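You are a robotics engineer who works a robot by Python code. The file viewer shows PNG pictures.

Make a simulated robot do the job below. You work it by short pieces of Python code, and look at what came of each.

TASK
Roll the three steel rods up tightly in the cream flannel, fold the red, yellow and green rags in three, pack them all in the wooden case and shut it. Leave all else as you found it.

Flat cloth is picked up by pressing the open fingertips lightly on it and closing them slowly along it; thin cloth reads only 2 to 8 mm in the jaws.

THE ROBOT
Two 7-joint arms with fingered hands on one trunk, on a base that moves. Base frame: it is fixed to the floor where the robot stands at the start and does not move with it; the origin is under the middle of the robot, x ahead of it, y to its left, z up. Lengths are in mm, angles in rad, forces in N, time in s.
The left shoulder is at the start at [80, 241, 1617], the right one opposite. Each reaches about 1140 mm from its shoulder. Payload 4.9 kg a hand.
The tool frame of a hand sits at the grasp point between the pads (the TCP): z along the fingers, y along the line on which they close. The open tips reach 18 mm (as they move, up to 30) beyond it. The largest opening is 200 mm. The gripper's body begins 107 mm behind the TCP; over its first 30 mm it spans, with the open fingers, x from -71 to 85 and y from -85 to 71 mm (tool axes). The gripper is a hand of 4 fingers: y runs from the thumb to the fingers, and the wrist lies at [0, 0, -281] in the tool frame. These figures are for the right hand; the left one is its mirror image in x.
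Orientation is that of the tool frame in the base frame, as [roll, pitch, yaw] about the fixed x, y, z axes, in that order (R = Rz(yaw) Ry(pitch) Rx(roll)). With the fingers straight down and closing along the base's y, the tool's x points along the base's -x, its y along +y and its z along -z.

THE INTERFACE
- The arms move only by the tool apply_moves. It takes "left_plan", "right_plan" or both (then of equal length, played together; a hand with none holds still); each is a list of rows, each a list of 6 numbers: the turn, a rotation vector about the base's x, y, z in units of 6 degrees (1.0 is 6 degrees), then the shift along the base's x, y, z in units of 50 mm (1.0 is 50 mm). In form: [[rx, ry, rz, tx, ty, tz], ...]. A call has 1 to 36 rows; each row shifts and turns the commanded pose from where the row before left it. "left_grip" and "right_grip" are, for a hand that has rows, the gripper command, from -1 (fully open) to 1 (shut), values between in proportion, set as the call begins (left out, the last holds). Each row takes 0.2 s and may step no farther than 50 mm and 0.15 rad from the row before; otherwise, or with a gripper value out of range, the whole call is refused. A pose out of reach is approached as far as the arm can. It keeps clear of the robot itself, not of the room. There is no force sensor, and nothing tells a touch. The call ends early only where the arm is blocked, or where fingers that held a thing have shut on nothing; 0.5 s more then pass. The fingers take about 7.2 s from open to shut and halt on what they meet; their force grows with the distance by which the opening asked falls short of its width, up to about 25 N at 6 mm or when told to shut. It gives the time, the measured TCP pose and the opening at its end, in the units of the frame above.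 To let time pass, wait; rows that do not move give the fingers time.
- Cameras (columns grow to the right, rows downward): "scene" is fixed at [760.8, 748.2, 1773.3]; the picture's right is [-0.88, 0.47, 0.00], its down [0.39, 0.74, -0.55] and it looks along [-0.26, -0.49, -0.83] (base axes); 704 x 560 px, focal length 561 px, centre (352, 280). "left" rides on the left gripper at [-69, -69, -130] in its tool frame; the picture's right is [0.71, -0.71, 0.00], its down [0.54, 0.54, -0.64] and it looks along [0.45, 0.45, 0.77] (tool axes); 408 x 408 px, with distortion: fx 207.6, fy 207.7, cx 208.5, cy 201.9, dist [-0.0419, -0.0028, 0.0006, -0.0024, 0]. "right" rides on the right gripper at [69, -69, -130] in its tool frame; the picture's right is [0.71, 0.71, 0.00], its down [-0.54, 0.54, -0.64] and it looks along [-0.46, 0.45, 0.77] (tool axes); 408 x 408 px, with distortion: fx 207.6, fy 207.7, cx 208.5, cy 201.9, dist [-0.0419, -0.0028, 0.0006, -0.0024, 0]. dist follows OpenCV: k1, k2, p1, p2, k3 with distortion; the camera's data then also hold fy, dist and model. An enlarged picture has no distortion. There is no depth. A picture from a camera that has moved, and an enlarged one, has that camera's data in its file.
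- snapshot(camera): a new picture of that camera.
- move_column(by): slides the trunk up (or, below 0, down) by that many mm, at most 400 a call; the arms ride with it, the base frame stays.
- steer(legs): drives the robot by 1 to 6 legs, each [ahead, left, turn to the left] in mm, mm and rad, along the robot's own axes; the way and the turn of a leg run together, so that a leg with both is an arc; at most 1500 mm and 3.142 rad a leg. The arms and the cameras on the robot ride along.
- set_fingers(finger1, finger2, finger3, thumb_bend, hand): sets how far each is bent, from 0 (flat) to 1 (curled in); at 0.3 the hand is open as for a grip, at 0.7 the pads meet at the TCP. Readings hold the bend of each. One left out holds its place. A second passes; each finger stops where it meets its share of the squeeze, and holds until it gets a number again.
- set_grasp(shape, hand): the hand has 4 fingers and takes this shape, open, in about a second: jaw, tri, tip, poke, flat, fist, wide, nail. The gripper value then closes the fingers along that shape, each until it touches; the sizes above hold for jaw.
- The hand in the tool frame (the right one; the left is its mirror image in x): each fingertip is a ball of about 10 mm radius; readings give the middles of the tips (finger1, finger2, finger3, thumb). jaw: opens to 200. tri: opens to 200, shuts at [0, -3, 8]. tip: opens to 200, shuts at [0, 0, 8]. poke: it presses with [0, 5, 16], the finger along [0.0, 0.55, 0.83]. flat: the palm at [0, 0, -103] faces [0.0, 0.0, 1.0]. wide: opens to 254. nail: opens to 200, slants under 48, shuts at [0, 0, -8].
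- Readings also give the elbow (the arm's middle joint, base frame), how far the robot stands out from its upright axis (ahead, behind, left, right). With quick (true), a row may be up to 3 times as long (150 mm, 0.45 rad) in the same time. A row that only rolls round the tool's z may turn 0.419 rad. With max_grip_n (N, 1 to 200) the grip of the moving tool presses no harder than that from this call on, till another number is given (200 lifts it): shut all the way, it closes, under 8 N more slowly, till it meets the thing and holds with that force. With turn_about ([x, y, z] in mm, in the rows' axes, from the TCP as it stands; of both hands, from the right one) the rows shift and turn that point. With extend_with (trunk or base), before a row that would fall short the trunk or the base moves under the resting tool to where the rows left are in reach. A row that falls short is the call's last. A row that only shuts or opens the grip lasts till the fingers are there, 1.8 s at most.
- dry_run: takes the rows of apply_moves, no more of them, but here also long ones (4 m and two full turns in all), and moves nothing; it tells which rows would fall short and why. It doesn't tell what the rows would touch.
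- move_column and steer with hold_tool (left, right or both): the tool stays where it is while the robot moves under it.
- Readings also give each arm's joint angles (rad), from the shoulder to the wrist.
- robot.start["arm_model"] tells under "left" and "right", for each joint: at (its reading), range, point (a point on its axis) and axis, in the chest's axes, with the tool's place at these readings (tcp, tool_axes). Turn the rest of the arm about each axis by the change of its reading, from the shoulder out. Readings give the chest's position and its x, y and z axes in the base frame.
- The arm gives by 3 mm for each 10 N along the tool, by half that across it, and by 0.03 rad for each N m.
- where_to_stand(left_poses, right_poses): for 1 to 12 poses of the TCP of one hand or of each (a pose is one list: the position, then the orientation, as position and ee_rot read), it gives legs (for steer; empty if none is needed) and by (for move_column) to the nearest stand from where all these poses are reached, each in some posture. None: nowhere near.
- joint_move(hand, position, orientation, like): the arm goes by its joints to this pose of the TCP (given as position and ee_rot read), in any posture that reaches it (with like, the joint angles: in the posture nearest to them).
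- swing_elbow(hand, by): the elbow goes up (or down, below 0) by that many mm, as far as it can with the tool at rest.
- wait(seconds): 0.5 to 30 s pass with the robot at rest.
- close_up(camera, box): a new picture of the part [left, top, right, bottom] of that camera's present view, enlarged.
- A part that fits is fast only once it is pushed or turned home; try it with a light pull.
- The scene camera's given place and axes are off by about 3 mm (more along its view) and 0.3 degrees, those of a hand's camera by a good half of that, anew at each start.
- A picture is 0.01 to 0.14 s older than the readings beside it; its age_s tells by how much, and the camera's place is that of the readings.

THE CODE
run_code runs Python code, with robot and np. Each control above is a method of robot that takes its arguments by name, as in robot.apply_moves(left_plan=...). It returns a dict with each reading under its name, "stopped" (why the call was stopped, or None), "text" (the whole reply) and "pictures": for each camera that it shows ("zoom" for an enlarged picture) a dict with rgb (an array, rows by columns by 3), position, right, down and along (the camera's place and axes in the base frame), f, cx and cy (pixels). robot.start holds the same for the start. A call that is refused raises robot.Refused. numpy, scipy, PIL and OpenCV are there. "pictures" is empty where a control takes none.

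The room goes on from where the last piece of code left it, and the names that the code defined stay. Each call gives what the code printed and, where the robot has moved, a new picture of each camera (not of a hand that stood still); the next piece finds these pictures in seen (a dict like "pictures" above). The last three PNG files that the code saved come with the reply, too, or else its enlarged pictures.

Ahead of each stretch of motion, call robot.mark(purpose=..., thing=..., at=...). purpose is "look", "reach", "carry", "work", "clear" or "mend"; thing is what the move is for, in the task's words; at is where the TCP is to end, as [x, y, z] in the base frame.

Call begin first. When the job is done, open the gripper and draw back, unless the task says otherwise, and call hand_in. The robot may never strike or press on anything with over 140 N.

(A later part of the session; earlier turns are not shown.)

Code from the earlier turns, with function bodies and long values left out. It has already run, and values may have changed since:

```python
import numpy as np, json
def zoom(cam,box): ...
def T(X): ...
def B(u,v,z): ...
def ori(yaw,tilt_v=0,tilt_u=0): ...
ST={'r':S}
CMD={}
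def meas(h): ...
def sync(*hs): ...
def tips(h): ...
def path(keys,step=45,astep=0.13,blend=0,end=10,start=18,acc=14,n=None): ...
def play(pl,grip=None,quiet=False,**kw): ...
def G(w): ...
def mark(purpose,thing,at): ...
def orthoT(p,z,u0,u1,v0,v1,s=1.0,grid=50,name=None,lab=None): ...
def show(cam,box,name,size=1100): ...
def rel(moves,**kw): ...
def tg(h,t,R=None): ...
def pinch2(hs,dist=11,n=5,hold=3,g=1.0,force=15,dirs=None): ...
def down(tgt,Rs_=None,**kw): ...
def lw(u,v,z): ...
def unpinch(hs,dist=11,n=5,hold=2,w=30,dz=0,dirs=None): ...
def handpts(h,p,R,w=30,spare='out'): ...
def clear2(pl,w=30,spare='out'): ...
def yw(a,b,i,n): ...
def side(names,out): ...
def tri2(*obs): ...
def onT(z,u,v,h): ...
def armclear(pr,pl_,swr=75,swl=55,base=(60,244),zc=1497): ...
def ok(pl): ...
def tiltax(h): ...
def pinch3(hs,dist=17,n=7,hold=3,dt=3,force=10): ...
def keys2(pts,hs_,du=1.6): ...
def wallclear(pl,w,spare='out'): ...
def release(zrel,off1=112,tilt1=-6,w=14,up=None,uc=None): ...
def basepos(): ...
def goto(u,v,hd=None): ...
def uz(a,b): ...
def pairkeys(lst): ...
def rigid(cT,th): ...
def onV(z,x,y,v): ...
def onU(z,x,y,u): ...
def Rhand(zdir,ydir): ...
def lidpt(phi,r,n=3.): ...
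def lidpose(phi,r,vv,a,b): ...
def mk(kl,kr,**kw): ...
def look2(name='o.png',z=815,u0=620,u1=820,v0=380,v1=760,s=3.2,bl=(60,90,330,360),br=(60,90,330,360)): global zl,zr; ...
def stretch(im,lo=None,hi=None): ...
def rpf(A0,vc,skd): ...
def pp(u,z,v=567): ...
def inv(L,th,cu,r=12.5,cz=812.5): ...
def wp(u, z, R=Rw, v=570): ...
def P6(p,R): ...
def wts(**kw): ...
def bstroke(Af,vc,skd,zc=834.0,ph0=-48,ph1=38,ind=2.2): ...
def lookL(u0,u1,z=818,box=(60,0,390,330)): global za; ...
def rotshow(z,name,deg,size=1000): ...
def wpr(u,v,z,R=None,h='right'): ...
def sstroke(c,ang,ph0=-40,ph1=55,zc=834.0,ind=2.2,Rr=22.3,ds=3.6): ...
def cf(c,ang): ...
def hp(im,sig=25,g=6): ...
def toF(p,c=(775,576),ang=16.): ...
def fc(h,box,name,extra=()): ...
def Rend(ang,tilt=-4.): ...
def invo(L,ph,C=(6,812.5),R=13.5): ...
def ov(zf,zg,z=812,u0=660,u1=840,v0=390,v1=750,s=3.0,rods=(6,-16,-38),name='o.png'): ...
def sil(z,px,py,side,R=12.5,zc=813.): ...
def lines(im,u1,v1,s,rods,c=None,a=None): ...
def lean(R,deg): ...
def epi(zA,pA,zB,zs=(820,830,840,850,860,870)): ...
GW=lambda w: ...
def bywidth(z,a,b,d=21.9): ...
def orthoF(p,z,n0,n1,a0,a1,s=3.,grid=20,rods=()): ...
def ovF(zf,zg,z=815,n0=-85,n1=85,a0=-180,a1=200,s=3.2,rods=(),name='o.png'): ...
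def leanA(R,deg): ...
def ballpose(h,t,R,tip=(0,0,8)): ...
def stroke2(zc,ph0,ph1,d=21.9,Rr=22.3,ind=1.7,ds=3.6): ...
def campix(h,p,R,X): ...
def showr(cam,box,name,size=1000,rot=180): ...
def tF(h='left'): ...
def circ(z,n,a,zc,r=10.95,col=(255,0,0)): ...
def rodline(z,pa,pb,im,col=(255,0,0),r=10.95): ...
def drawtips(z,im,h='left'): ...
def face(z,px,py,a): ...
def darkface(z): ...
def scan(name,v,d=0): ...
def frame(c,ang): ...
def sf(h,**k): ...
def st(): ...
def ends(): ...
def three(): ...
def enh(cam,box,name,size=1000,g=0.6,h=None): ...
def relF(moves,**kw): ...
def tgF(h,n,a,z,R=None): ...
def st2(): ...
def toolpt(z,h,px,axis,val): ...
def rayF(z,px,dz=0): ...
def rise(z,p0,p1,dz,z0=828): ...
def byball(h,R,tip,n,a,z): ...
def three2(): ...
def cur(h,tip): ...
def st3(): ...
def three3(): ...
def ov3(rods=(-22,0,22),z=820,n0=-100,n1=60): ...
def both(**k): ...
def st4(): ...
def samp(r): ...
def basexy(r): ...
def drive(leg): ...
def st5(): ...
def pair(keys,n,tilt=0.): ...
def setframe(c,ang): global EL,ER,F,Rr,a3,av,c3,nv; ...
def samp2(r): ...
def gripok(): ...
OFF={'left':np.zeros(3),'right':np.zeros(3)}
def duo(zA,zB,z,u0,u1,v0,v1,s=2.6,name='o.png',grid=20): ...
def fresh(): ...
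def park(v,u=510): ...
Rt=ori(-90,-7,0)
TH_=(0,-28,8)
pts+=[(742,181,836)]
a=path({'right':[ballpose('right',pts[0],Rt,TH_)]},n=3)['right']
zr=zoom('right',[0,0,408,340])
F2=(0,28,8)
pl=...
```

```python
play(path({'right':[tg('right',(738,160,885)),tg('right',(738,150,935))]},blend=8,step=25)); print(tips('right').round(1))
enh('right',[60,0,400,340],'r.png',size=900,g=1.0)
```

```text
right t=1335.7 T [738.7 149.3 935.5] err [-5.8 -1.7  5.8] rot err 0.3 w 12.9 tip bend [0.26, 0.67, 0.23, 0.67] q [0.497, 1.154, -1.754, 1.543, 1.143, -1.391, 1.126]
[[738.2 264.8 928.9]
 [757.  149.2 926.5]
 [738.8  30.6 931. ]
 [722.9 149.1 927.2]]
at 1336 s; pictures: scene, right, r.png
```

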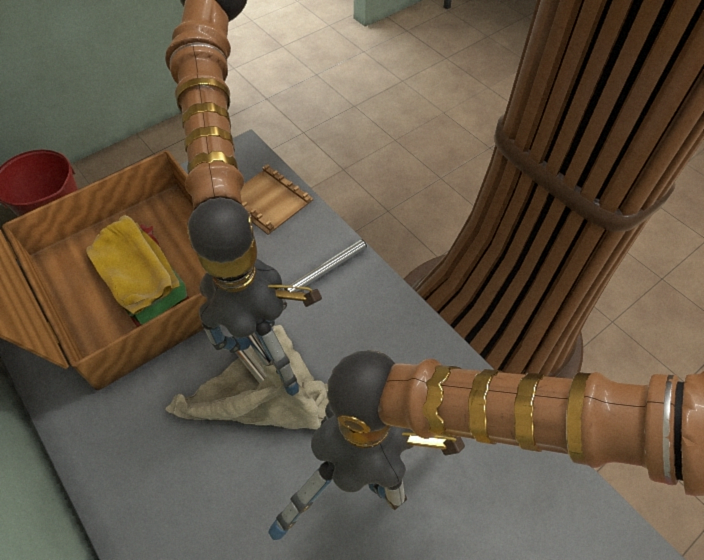

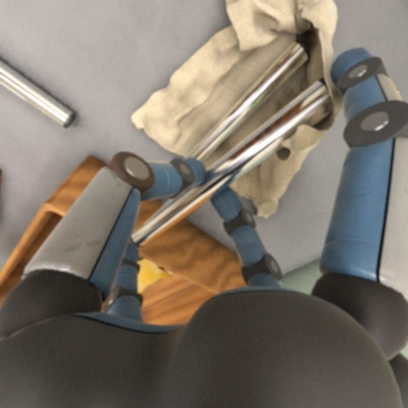

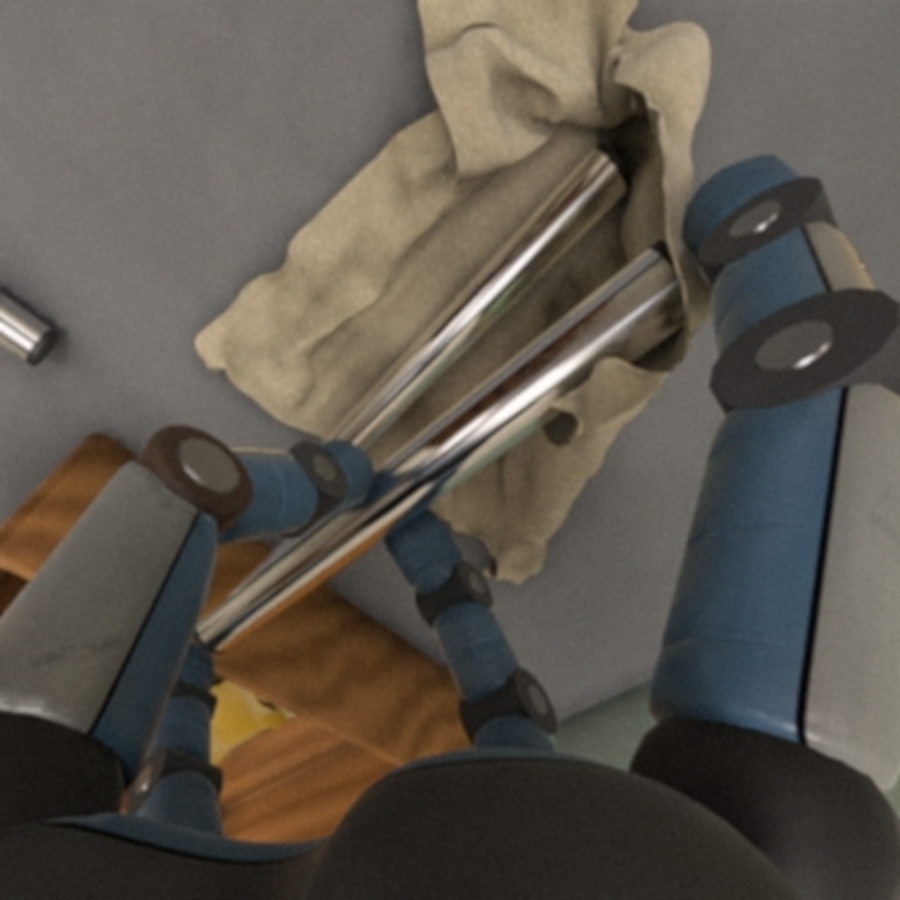

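```python
show('scene',[150,300,350,460],'s.png',1100); zl=enh('left',[60,130,220,300],'l.png',size=1000,g=0.85)
zr=zoom('right',[60,0,408,300]); orthoT(zr,812.5,620,940,20,400,s=2.8,grid=20,name='o.png')
```

```text
at 1336 s; pictures: s.png, l.png, o.png
```

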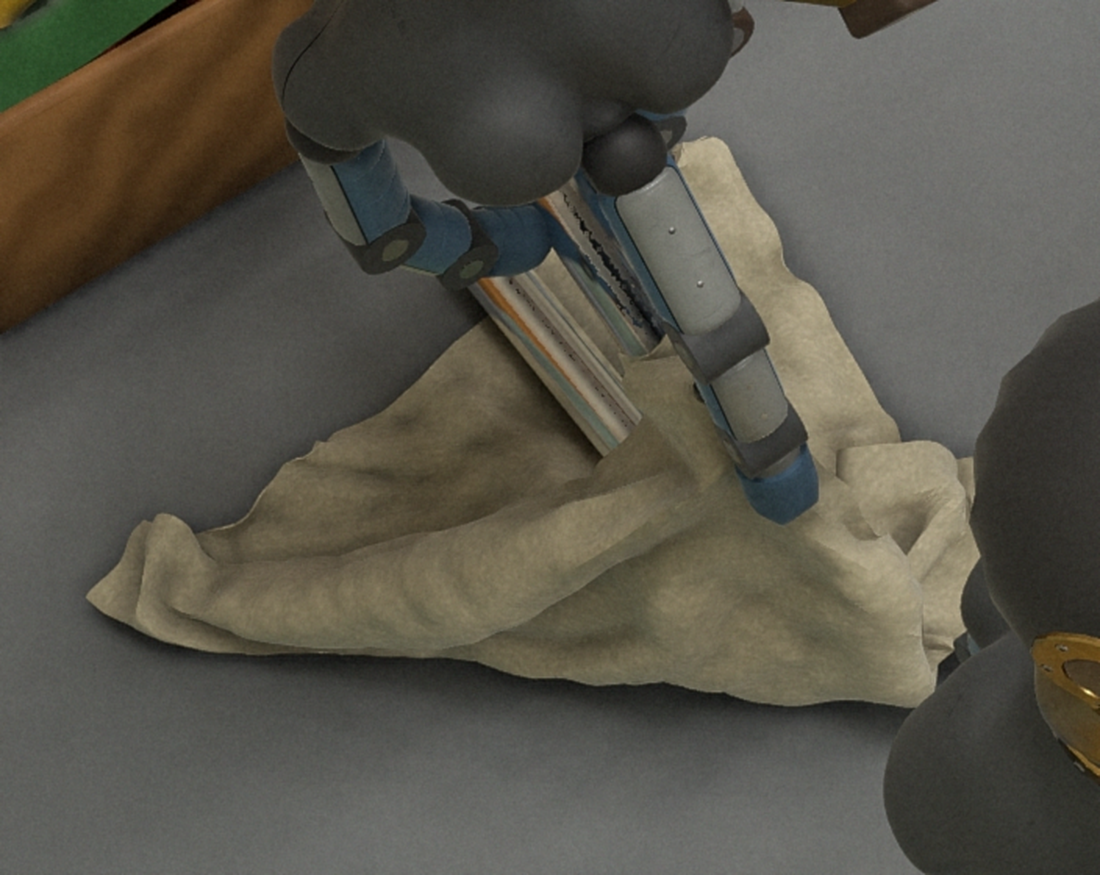

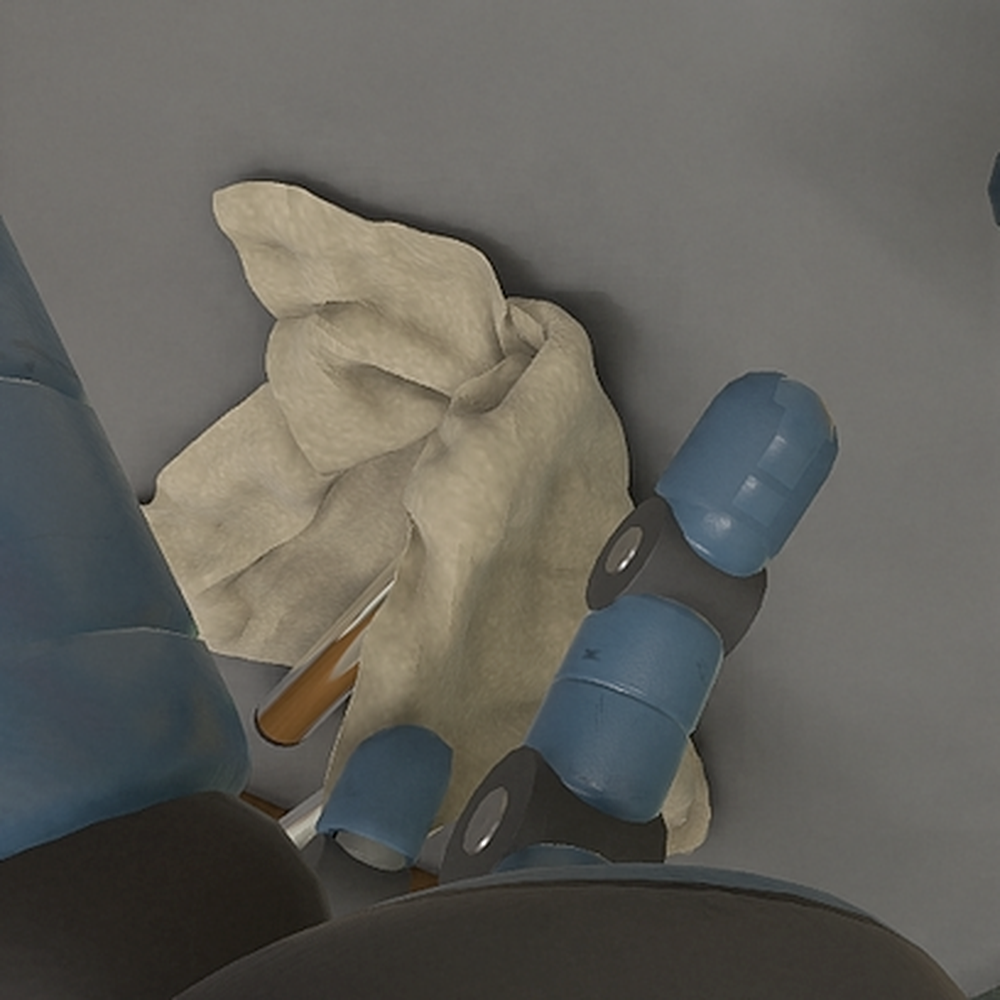

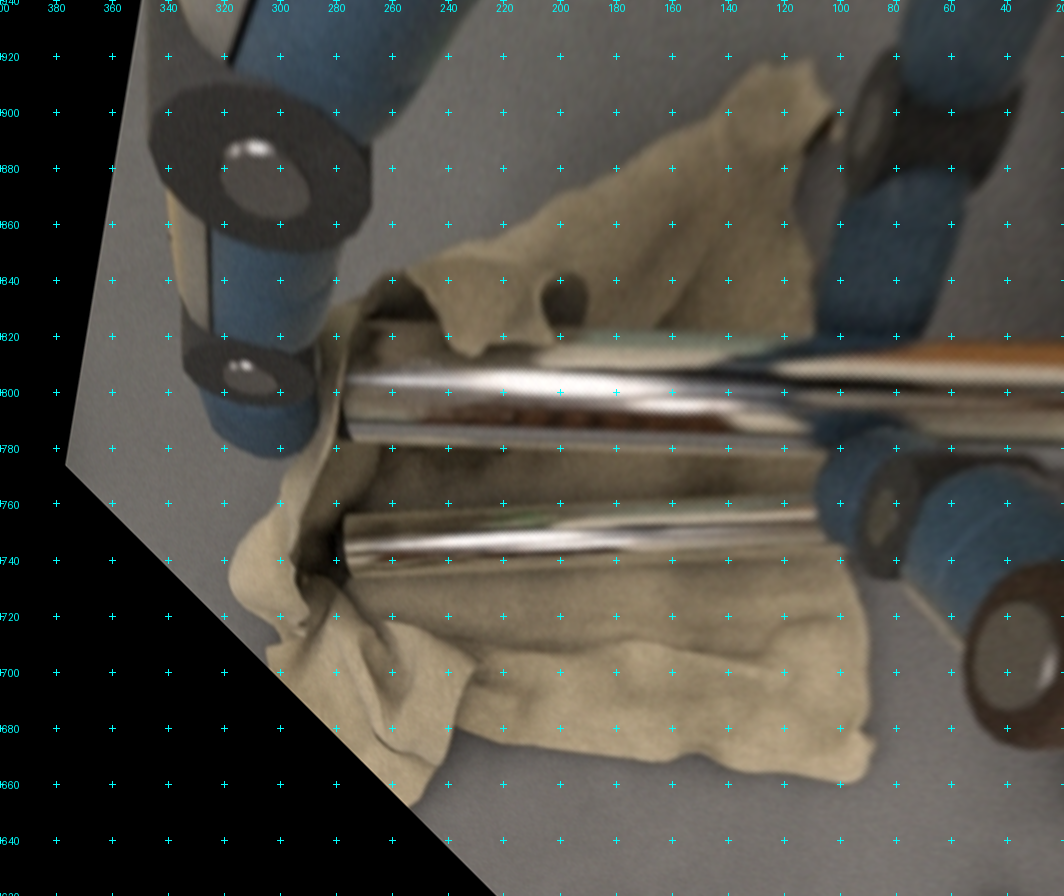

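```python
mark('work','cream flannel',B(878,292,835))
pl=path({'right':[tg('right',(800,215,925)),tg('right',(865,278,872)),tg('right',(880,294,838))],'left':[tg('left',(690,500,955)),tg('left',(640,520,955)),tg('left',(620,520,955))]},blend=15,step=25,end=6)
print(clear2(pl,30),ok(pl)); play(pl); print(tips('right').round(1))
show('scene',[150,300,380,520],'s.png',1000); zl=enh('left',[60,110,260,300],'l.png',size=1000,g=0.85); enh('right',[0,0,408,300],'r.png',size=1000,g=1.0)
```

```text
right hand would fall short: row 9, 10, 11 (row 9: the arm is stretched; short by 5.0 mm and 0.0 rad; the last pose is in reach with the trunk moved by -100.0 mm; with extend_with the robot looks for a place from which the rows are in reach)
left fingertips at the last pose, as now bent (base frame): [[378.0, 593.0, 968.0], [527.0, 589.0, 947.0], [665.0, 644.0, 968.0], [516.0, 648.0, 947.0]]
right fingertips at the last pose, as now bent (base frame): [[797.0, 555.0, 832.0], [834.0, 444.0, 830.0], [837.0, 324.0, 834.0], [801.0, 438.0, 831.0]]
[86, 101, 119, 126, 120, 118, 123, 134, 144, 140, 139] False
right t=1338.3 T [871.7 282.5 860. ] err [-14.7 -12.5  27.3] rot err 0.2 w 12.9 tip bend [0.26, 0.67, 0.23, 0.67] q [-0.291, 1.122, -1.379, 0.246, 1.267, -1.18, 0.555]
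left t=1338.3 T [632.7 519.1 954.9] err [15.8 -7.5 -3.8] rot err 0.3 w 39.6 tip bend [0.0, 0.62, 0.0, 0.62] q [0.993, 1.538, -2.171, 1.95, 1.283, -1.035, -0.522]
[[871.1 398.1 853.4]
 [890.  282.5 850.9]
 [871.9 163.9 855.5]
 [855.9 282.4 851.8]]
at 1339 s; pictures: scene, right, left, s.png, l.png, r.png
```

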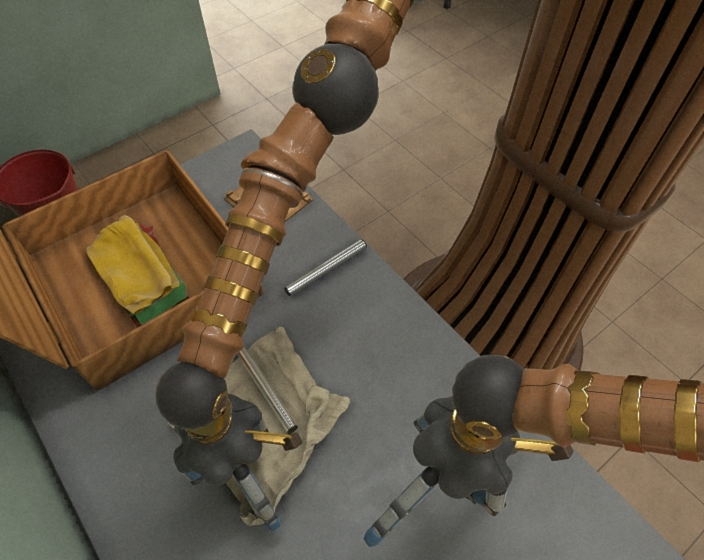

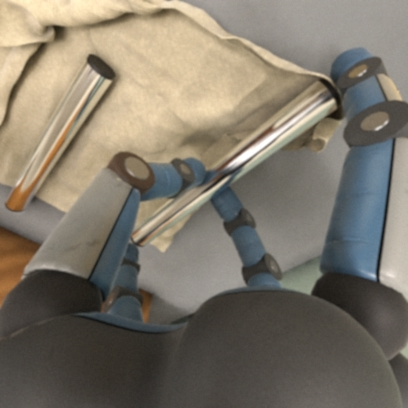

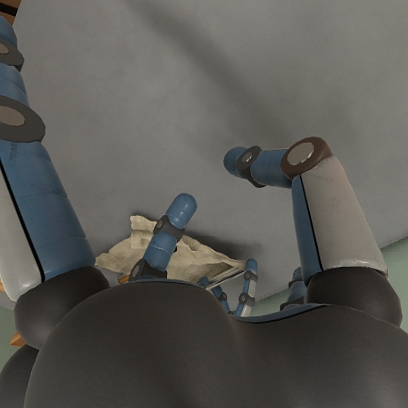

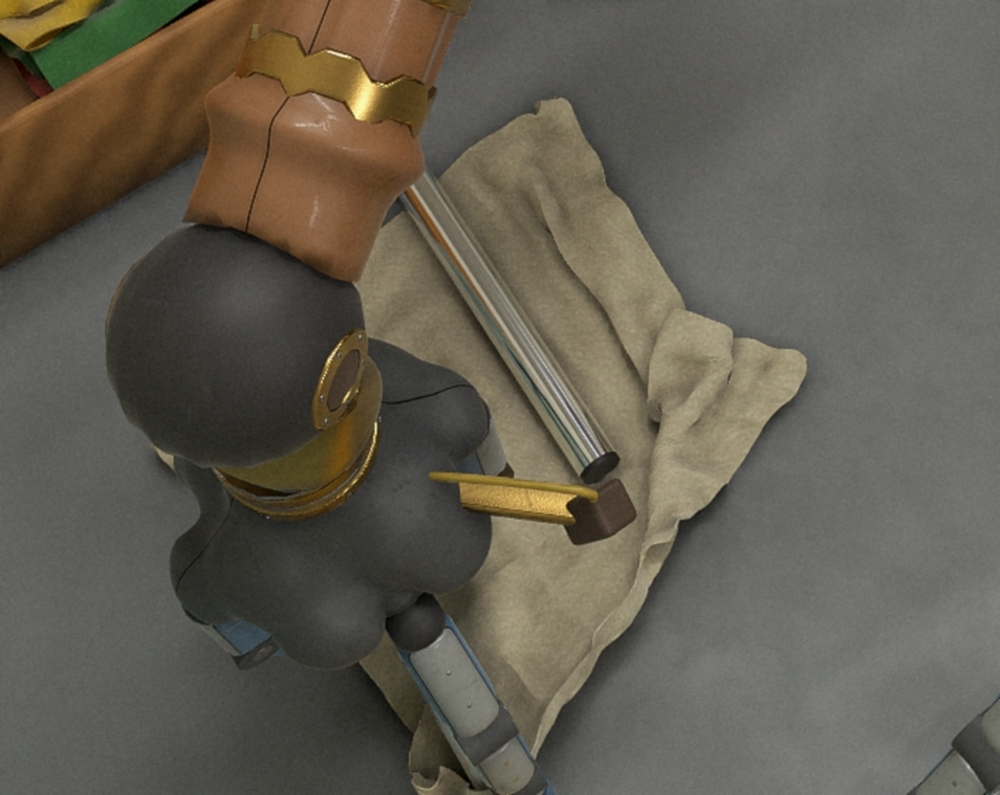

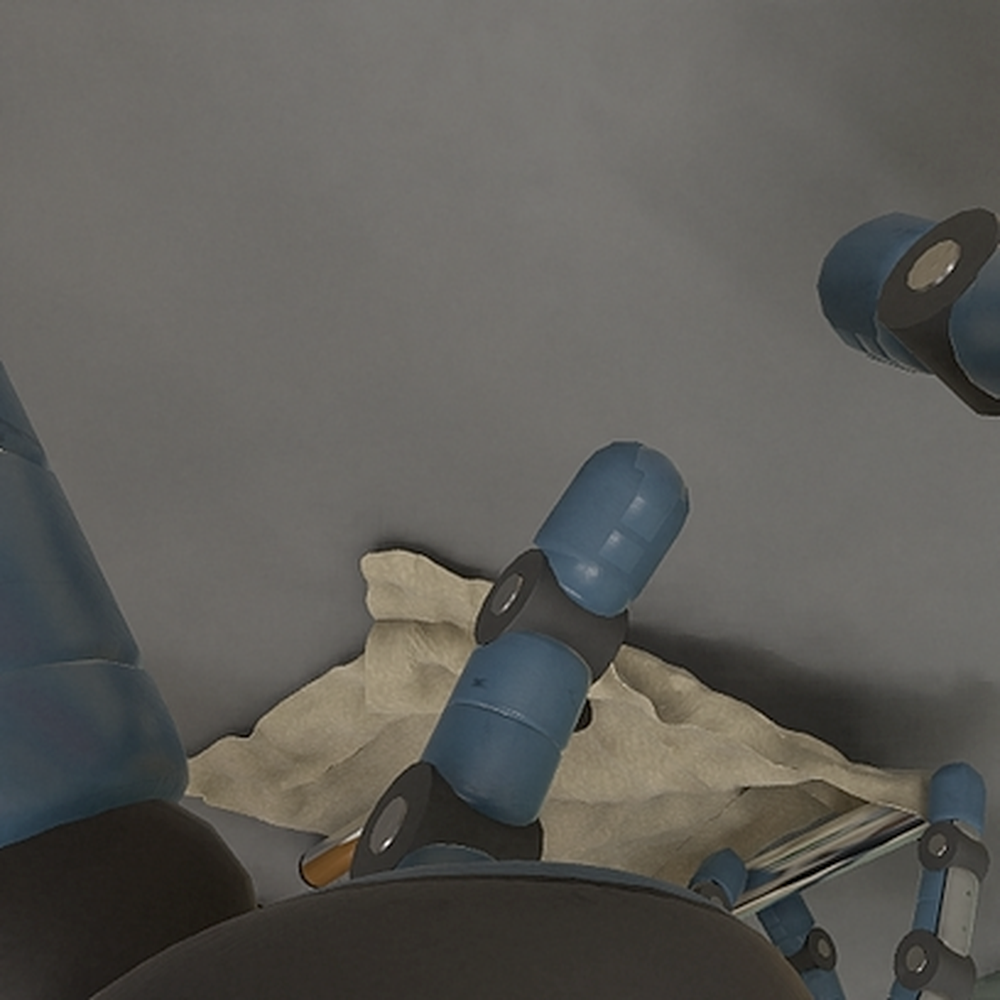

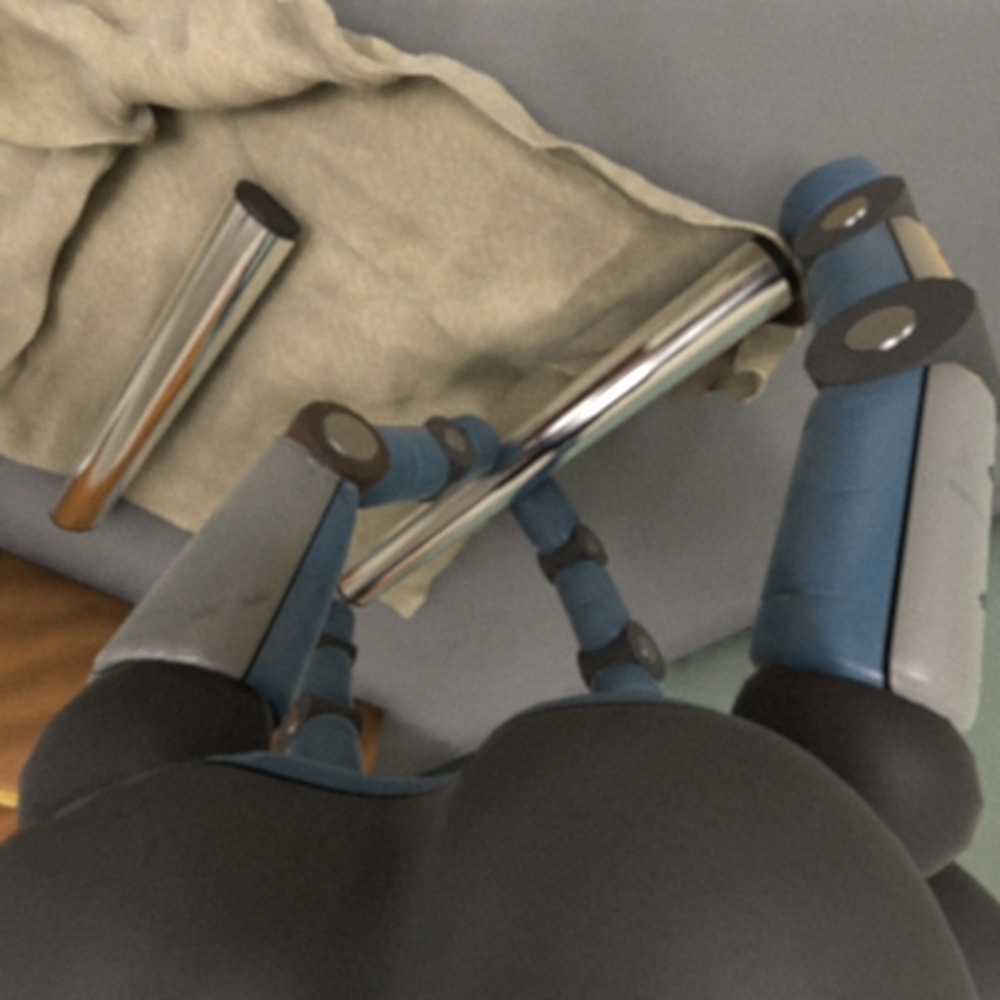

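```python
ST['r']=robot.move_column(by=-25); sync('left','right'); fresh(); print(T(meas('right')[0]),ST['r']['chest position'])
ST['r']=robot.set_fingers(hand='right',finger1=0.12); print(tips('right').round(1),ST['r']['right_bend'])
enh('right',[0,0,408,300],'r0.png',size=800,g=1.0)
mark('carry','steel rod',B(510,93,822))
play(path({'right':[tg('right',(850,262,872))]},n=3)); fresh(); print(tips('right').round(1))
enh('right',[0,0,408,300],'r.png',size=800,g=1.0)
```

```text
[872.3 282.8 835.7] [37.7, 213.4, 1473.9]
[[872.3 417.3 841.4]
 [890.6 282.7 826.1]
 [872.5 164.2 830.7]
 [856.5 282.6 827. ]] [0.13, 0.67, 0.24, 0.67]
right t=1341.9 T [846.7 261.  873.2] err [-3.3 -1.   1.2] rot err 0.2 w 122.8 fingers bend [0.12, 0.67, 0.24, 0.67] q [0.035, 1.148, -1.595, 0.846, 1.253, -1.274, 0.867]
[[847.3 396.  880.2]
 [865.1 261.  864.2]
 [847.  142.5 868.7]
 [831.  260.9 864.9]]
at 1342 s; pictures: scene, right, left, r0.png, r.png
```

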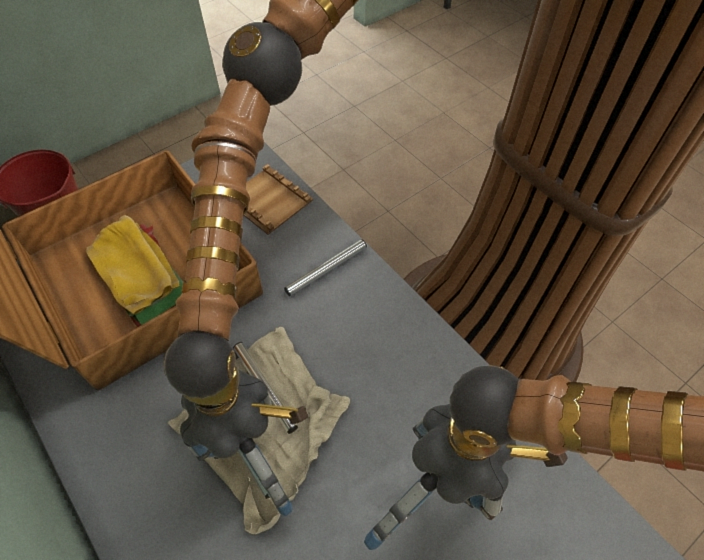

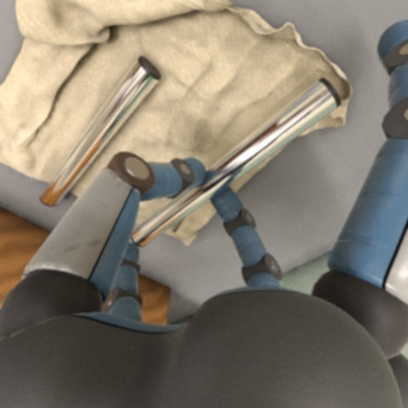

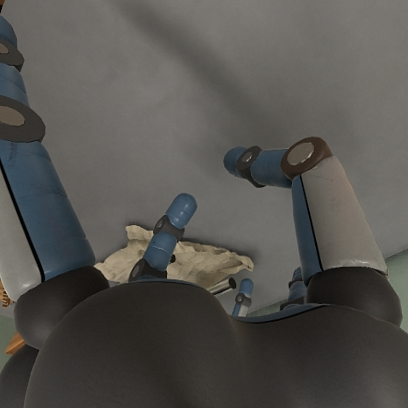

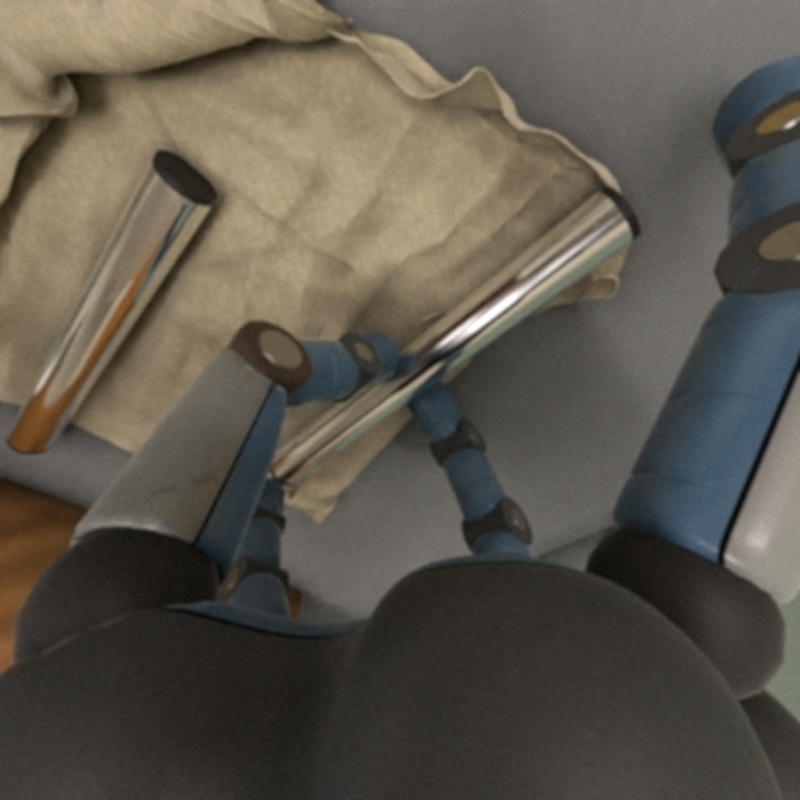

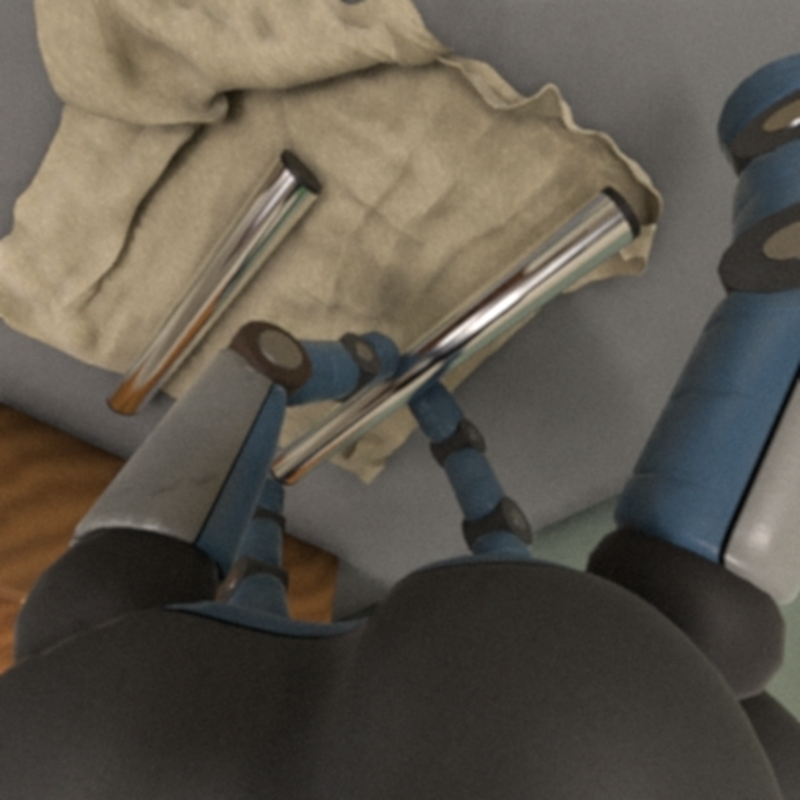

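```python
def park(v,u=510):
    mark('carry','steel rod',B(u,v,821))
    p=T(meas('right')[0])
    pl=path({'right':[tg('right',(p[0]-25,p[1]-3,880)),tg('right',(600,175,885),ori(-45)),tg('right',(u+10,v+10,868),ori(0)),tg('right',(u,v,821.5),ori(0))]},blend=14,step=35,end=5,acc=10)
    Q=np.array([T(x) for q in pl['right'] for x in handpts('right',q[0]+OFF['right'],q[1],14,'in')[0]]); s=(Q[:,2]<925)&(Q[:,0]>625)
    print('min v near case %.0f'%Q[s][:,1].min())
    if not ok(pl): return
    play(pl); print(tips('right').round(1))
    mark('clear','steel rod',B(u,v,870))
    play(rel({'right':[(0,0,0)]},n=5),grip={'right':G(34)},quiet=True)
park(95)
mark('reach','steel rod',B(755,178,821))
pl=path({'right':[tg('right',(512,97,865)),tg('right',(620,170,890),ori(-45)),tg('right',(750,180,875),ori(-90))]},blend=15); ok(pl); play(pl); fresh()
zr=zoom('right',[0,0,408,340]); orthoT(zr,812.5,680,860,20,320,s=3.6,grid=20,name='o.png')
```

```text
min v near case 93
right t=1346.0 T [508.9  94.3 822.6] err [-4.4 -1.7  2.3] rot err 0.2 w 121.6 fingers bend [0.12, 0.72, 0.24, 0.67] q [0.653, 1.257, -2.295, 2.014, 0.913, -1.117, 0.07]
[[373.9  95.  830.8]
 [510.2 102.  819.6]
 [627.3  94.5 817. ]
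 [508.4  88.  818.7]]
right t=1351.4 T [749.  180.2 875.6] err [-4.3 -0.8  1.8] rot err 0.3 w 34.8 tip bend [0.0, 0.63, 0.0, 0.63] q [0.407, 1.11, -1.742, 1.408, 1.134, -1.342, 1.096]
at 1351 s; pictures: scene, right, o.png
```

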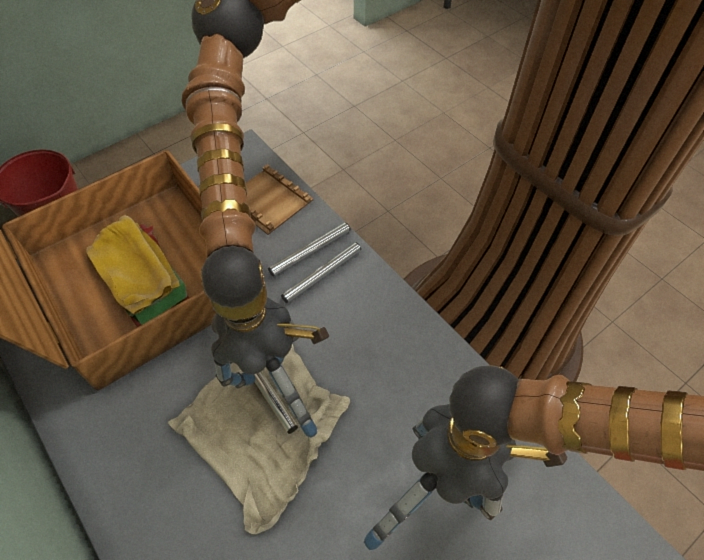

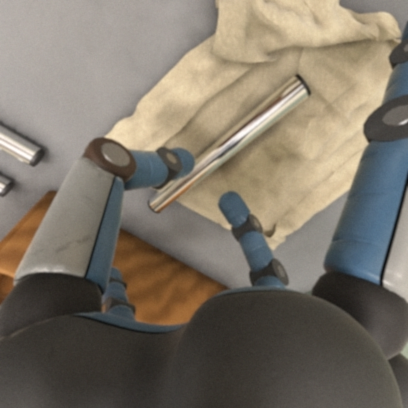

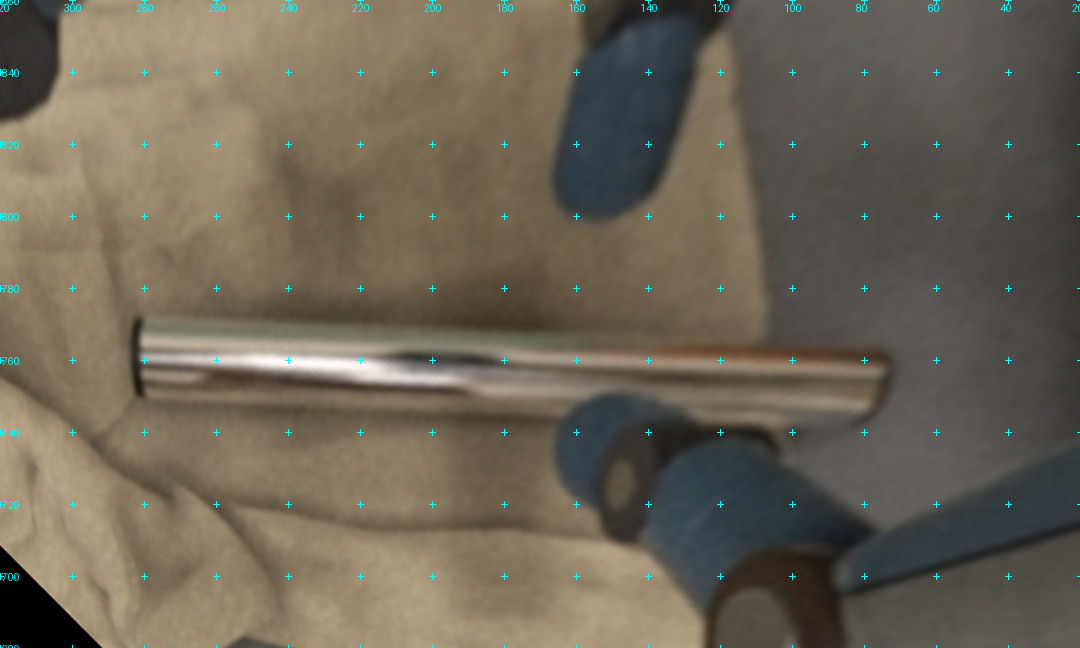

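```python
zs=zoom('scene',[240,190,390,330]); orthoT(zs,812,380,660,-100,180,s=3,grid=20,name='s.png')
play(path({'right':[tg('right',(756.5,182,845),ori(-92.6)),tg('right',(756.5,182,820.5),ori(-92.6))]},step=20,end=4,acc=6)); print(tips('right').round(1))
pinch2(['right'],dist=0,n=1,hold=3,force=200); print(tips('right').round(1))
mark('carry','steel rod',B(510,112,822))
play(rel({'right':[(0,0,30)]},n=4)); print(tips('right').round(1))
enh('right',[60,0,400,340],'r.png',size=700,g=1.0)
```

```text
right t=1352.7 T [756.6 181.4 820.1] err [-4.2 -1.3  1.4] rot err 0.1 w 34.8 tip bend [0.0, 0.63, 0.0, 0.63] q [0.356, 1.052, -1.754, 1.271, 1.103, -1.265, 1.082]
[[763.8 327.1 833.3]
 [783.3 179.9 811.6]
 [749.9  36.  832.6]
 [729.2 182.4 811.6]]
right t=1354.7 T [756.5 181.6 820.4] err [-4.3 -1.2  1.7] rot err 0.1 w 13.5 tip bend [0.19, 0.67, 0.2, 0.67] q [0.356, 1.052, -1.754, 1.272, 1.103, -1.265, 1.084]
[[761.6 308.2 818.5]
 [773.4 180.5 812. ]
 [750.9  57.9 817. ]
 [740.9 182.5 812.7]]
right t=1356.0 T [756.4 181.9 850.6] err [-4.4 -0.9  1.9] rot err 0.1 w 13.3 tip bend [0.24, 0.67, 0.22, 0.67] q [0.38, 1.077, -1.733, 1.339, 1.108, -1.316, 1.107]
[[760.8 299.3 844.3]
 [773.2 180.9 842.2]
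 [751.1  61.5 845.8]
 [740.8 182.8 842.9]]
at 1356 s; pictures: scene, right, s.png, r.png
```

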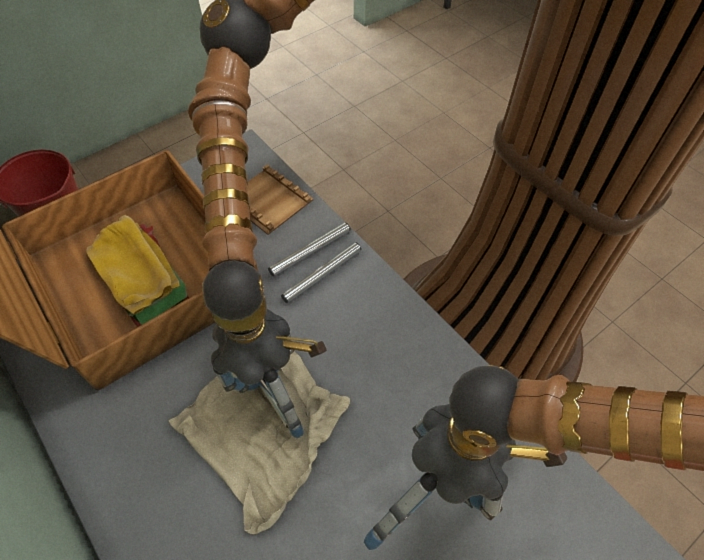

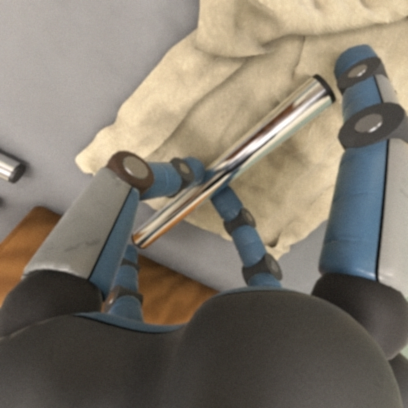

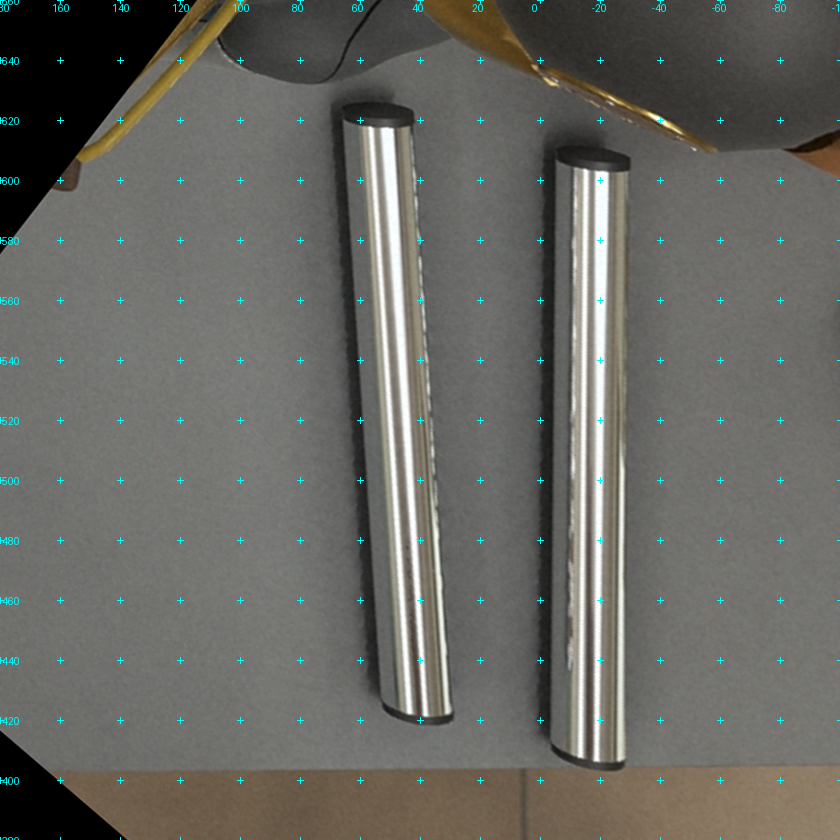

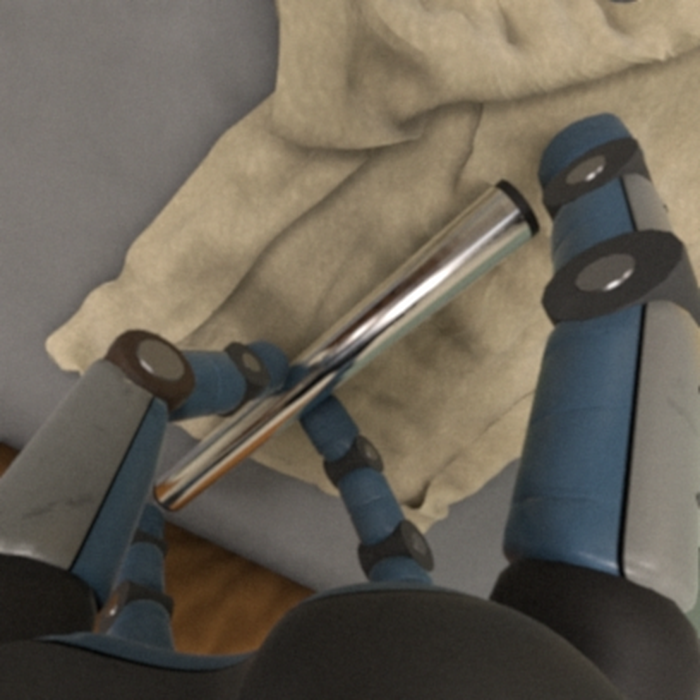

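```python
park(110)
pl=path({'right':[tg('right',(512,112,865)),tg('right',(530,105,900))]},blend=5); play(pl,quiet=True); fresh()
zs=zoom('scene',[140,300,380,550]); orthoT(zs,805,600,960,50,450,s=2.7,grid=20,name='o.png')
```

```text
min v near case 63
right t=1360.0 T [509.3 109.2 821.4] err [-5.  -1.6  1.7] rot err 0.5 w 13.3 tip bend [0.24, 0.67, 0.22, 0.67] q [0.618, 1.246, -2.285, 1.995, 0.922, -1.119, 0.087]
[[391.8 109.1 815.9]
 [509.7 126.1 813. ]
 [629.8 108.5 815.8]
 [509.   93.6 813.7]]
at 1363 s; pictures: scene, right, o.png
```

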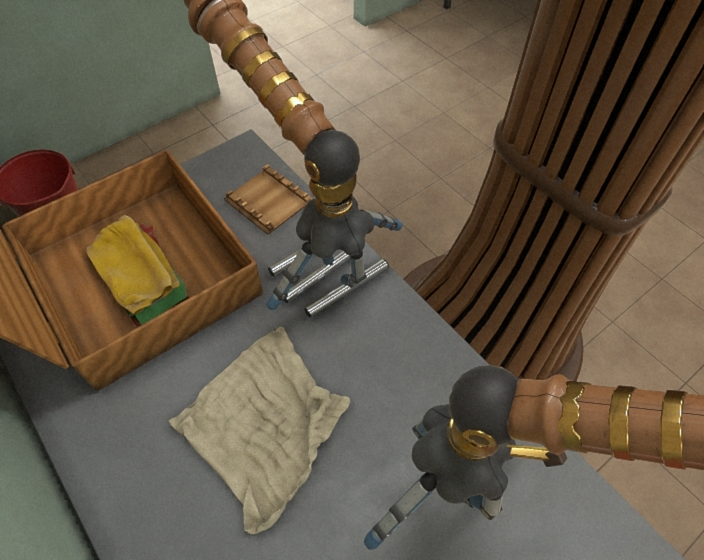

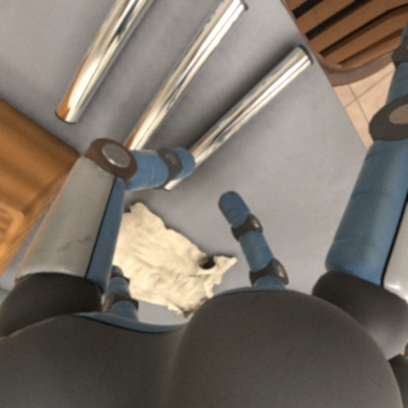

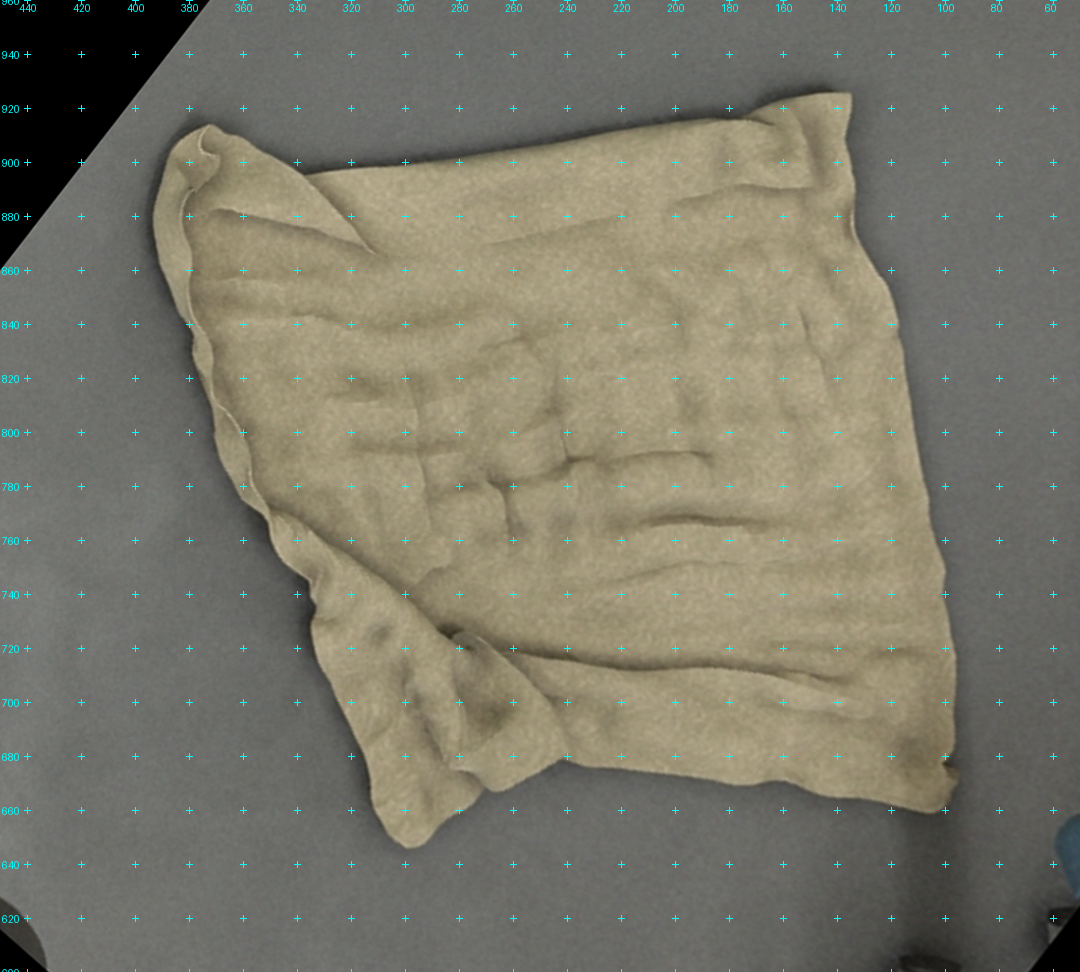

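```python
zr=enh('right',[105,190,245,325],'r.png',size=1100,g=1.3); zl=enh('left',[95,205,265,295],'l.png',size=1300,g=0.9); show('scene',[240,315,360,450],'s.png',1000)
```

```text
at 1363 s; pictures: r.png, l.png, s.png
```

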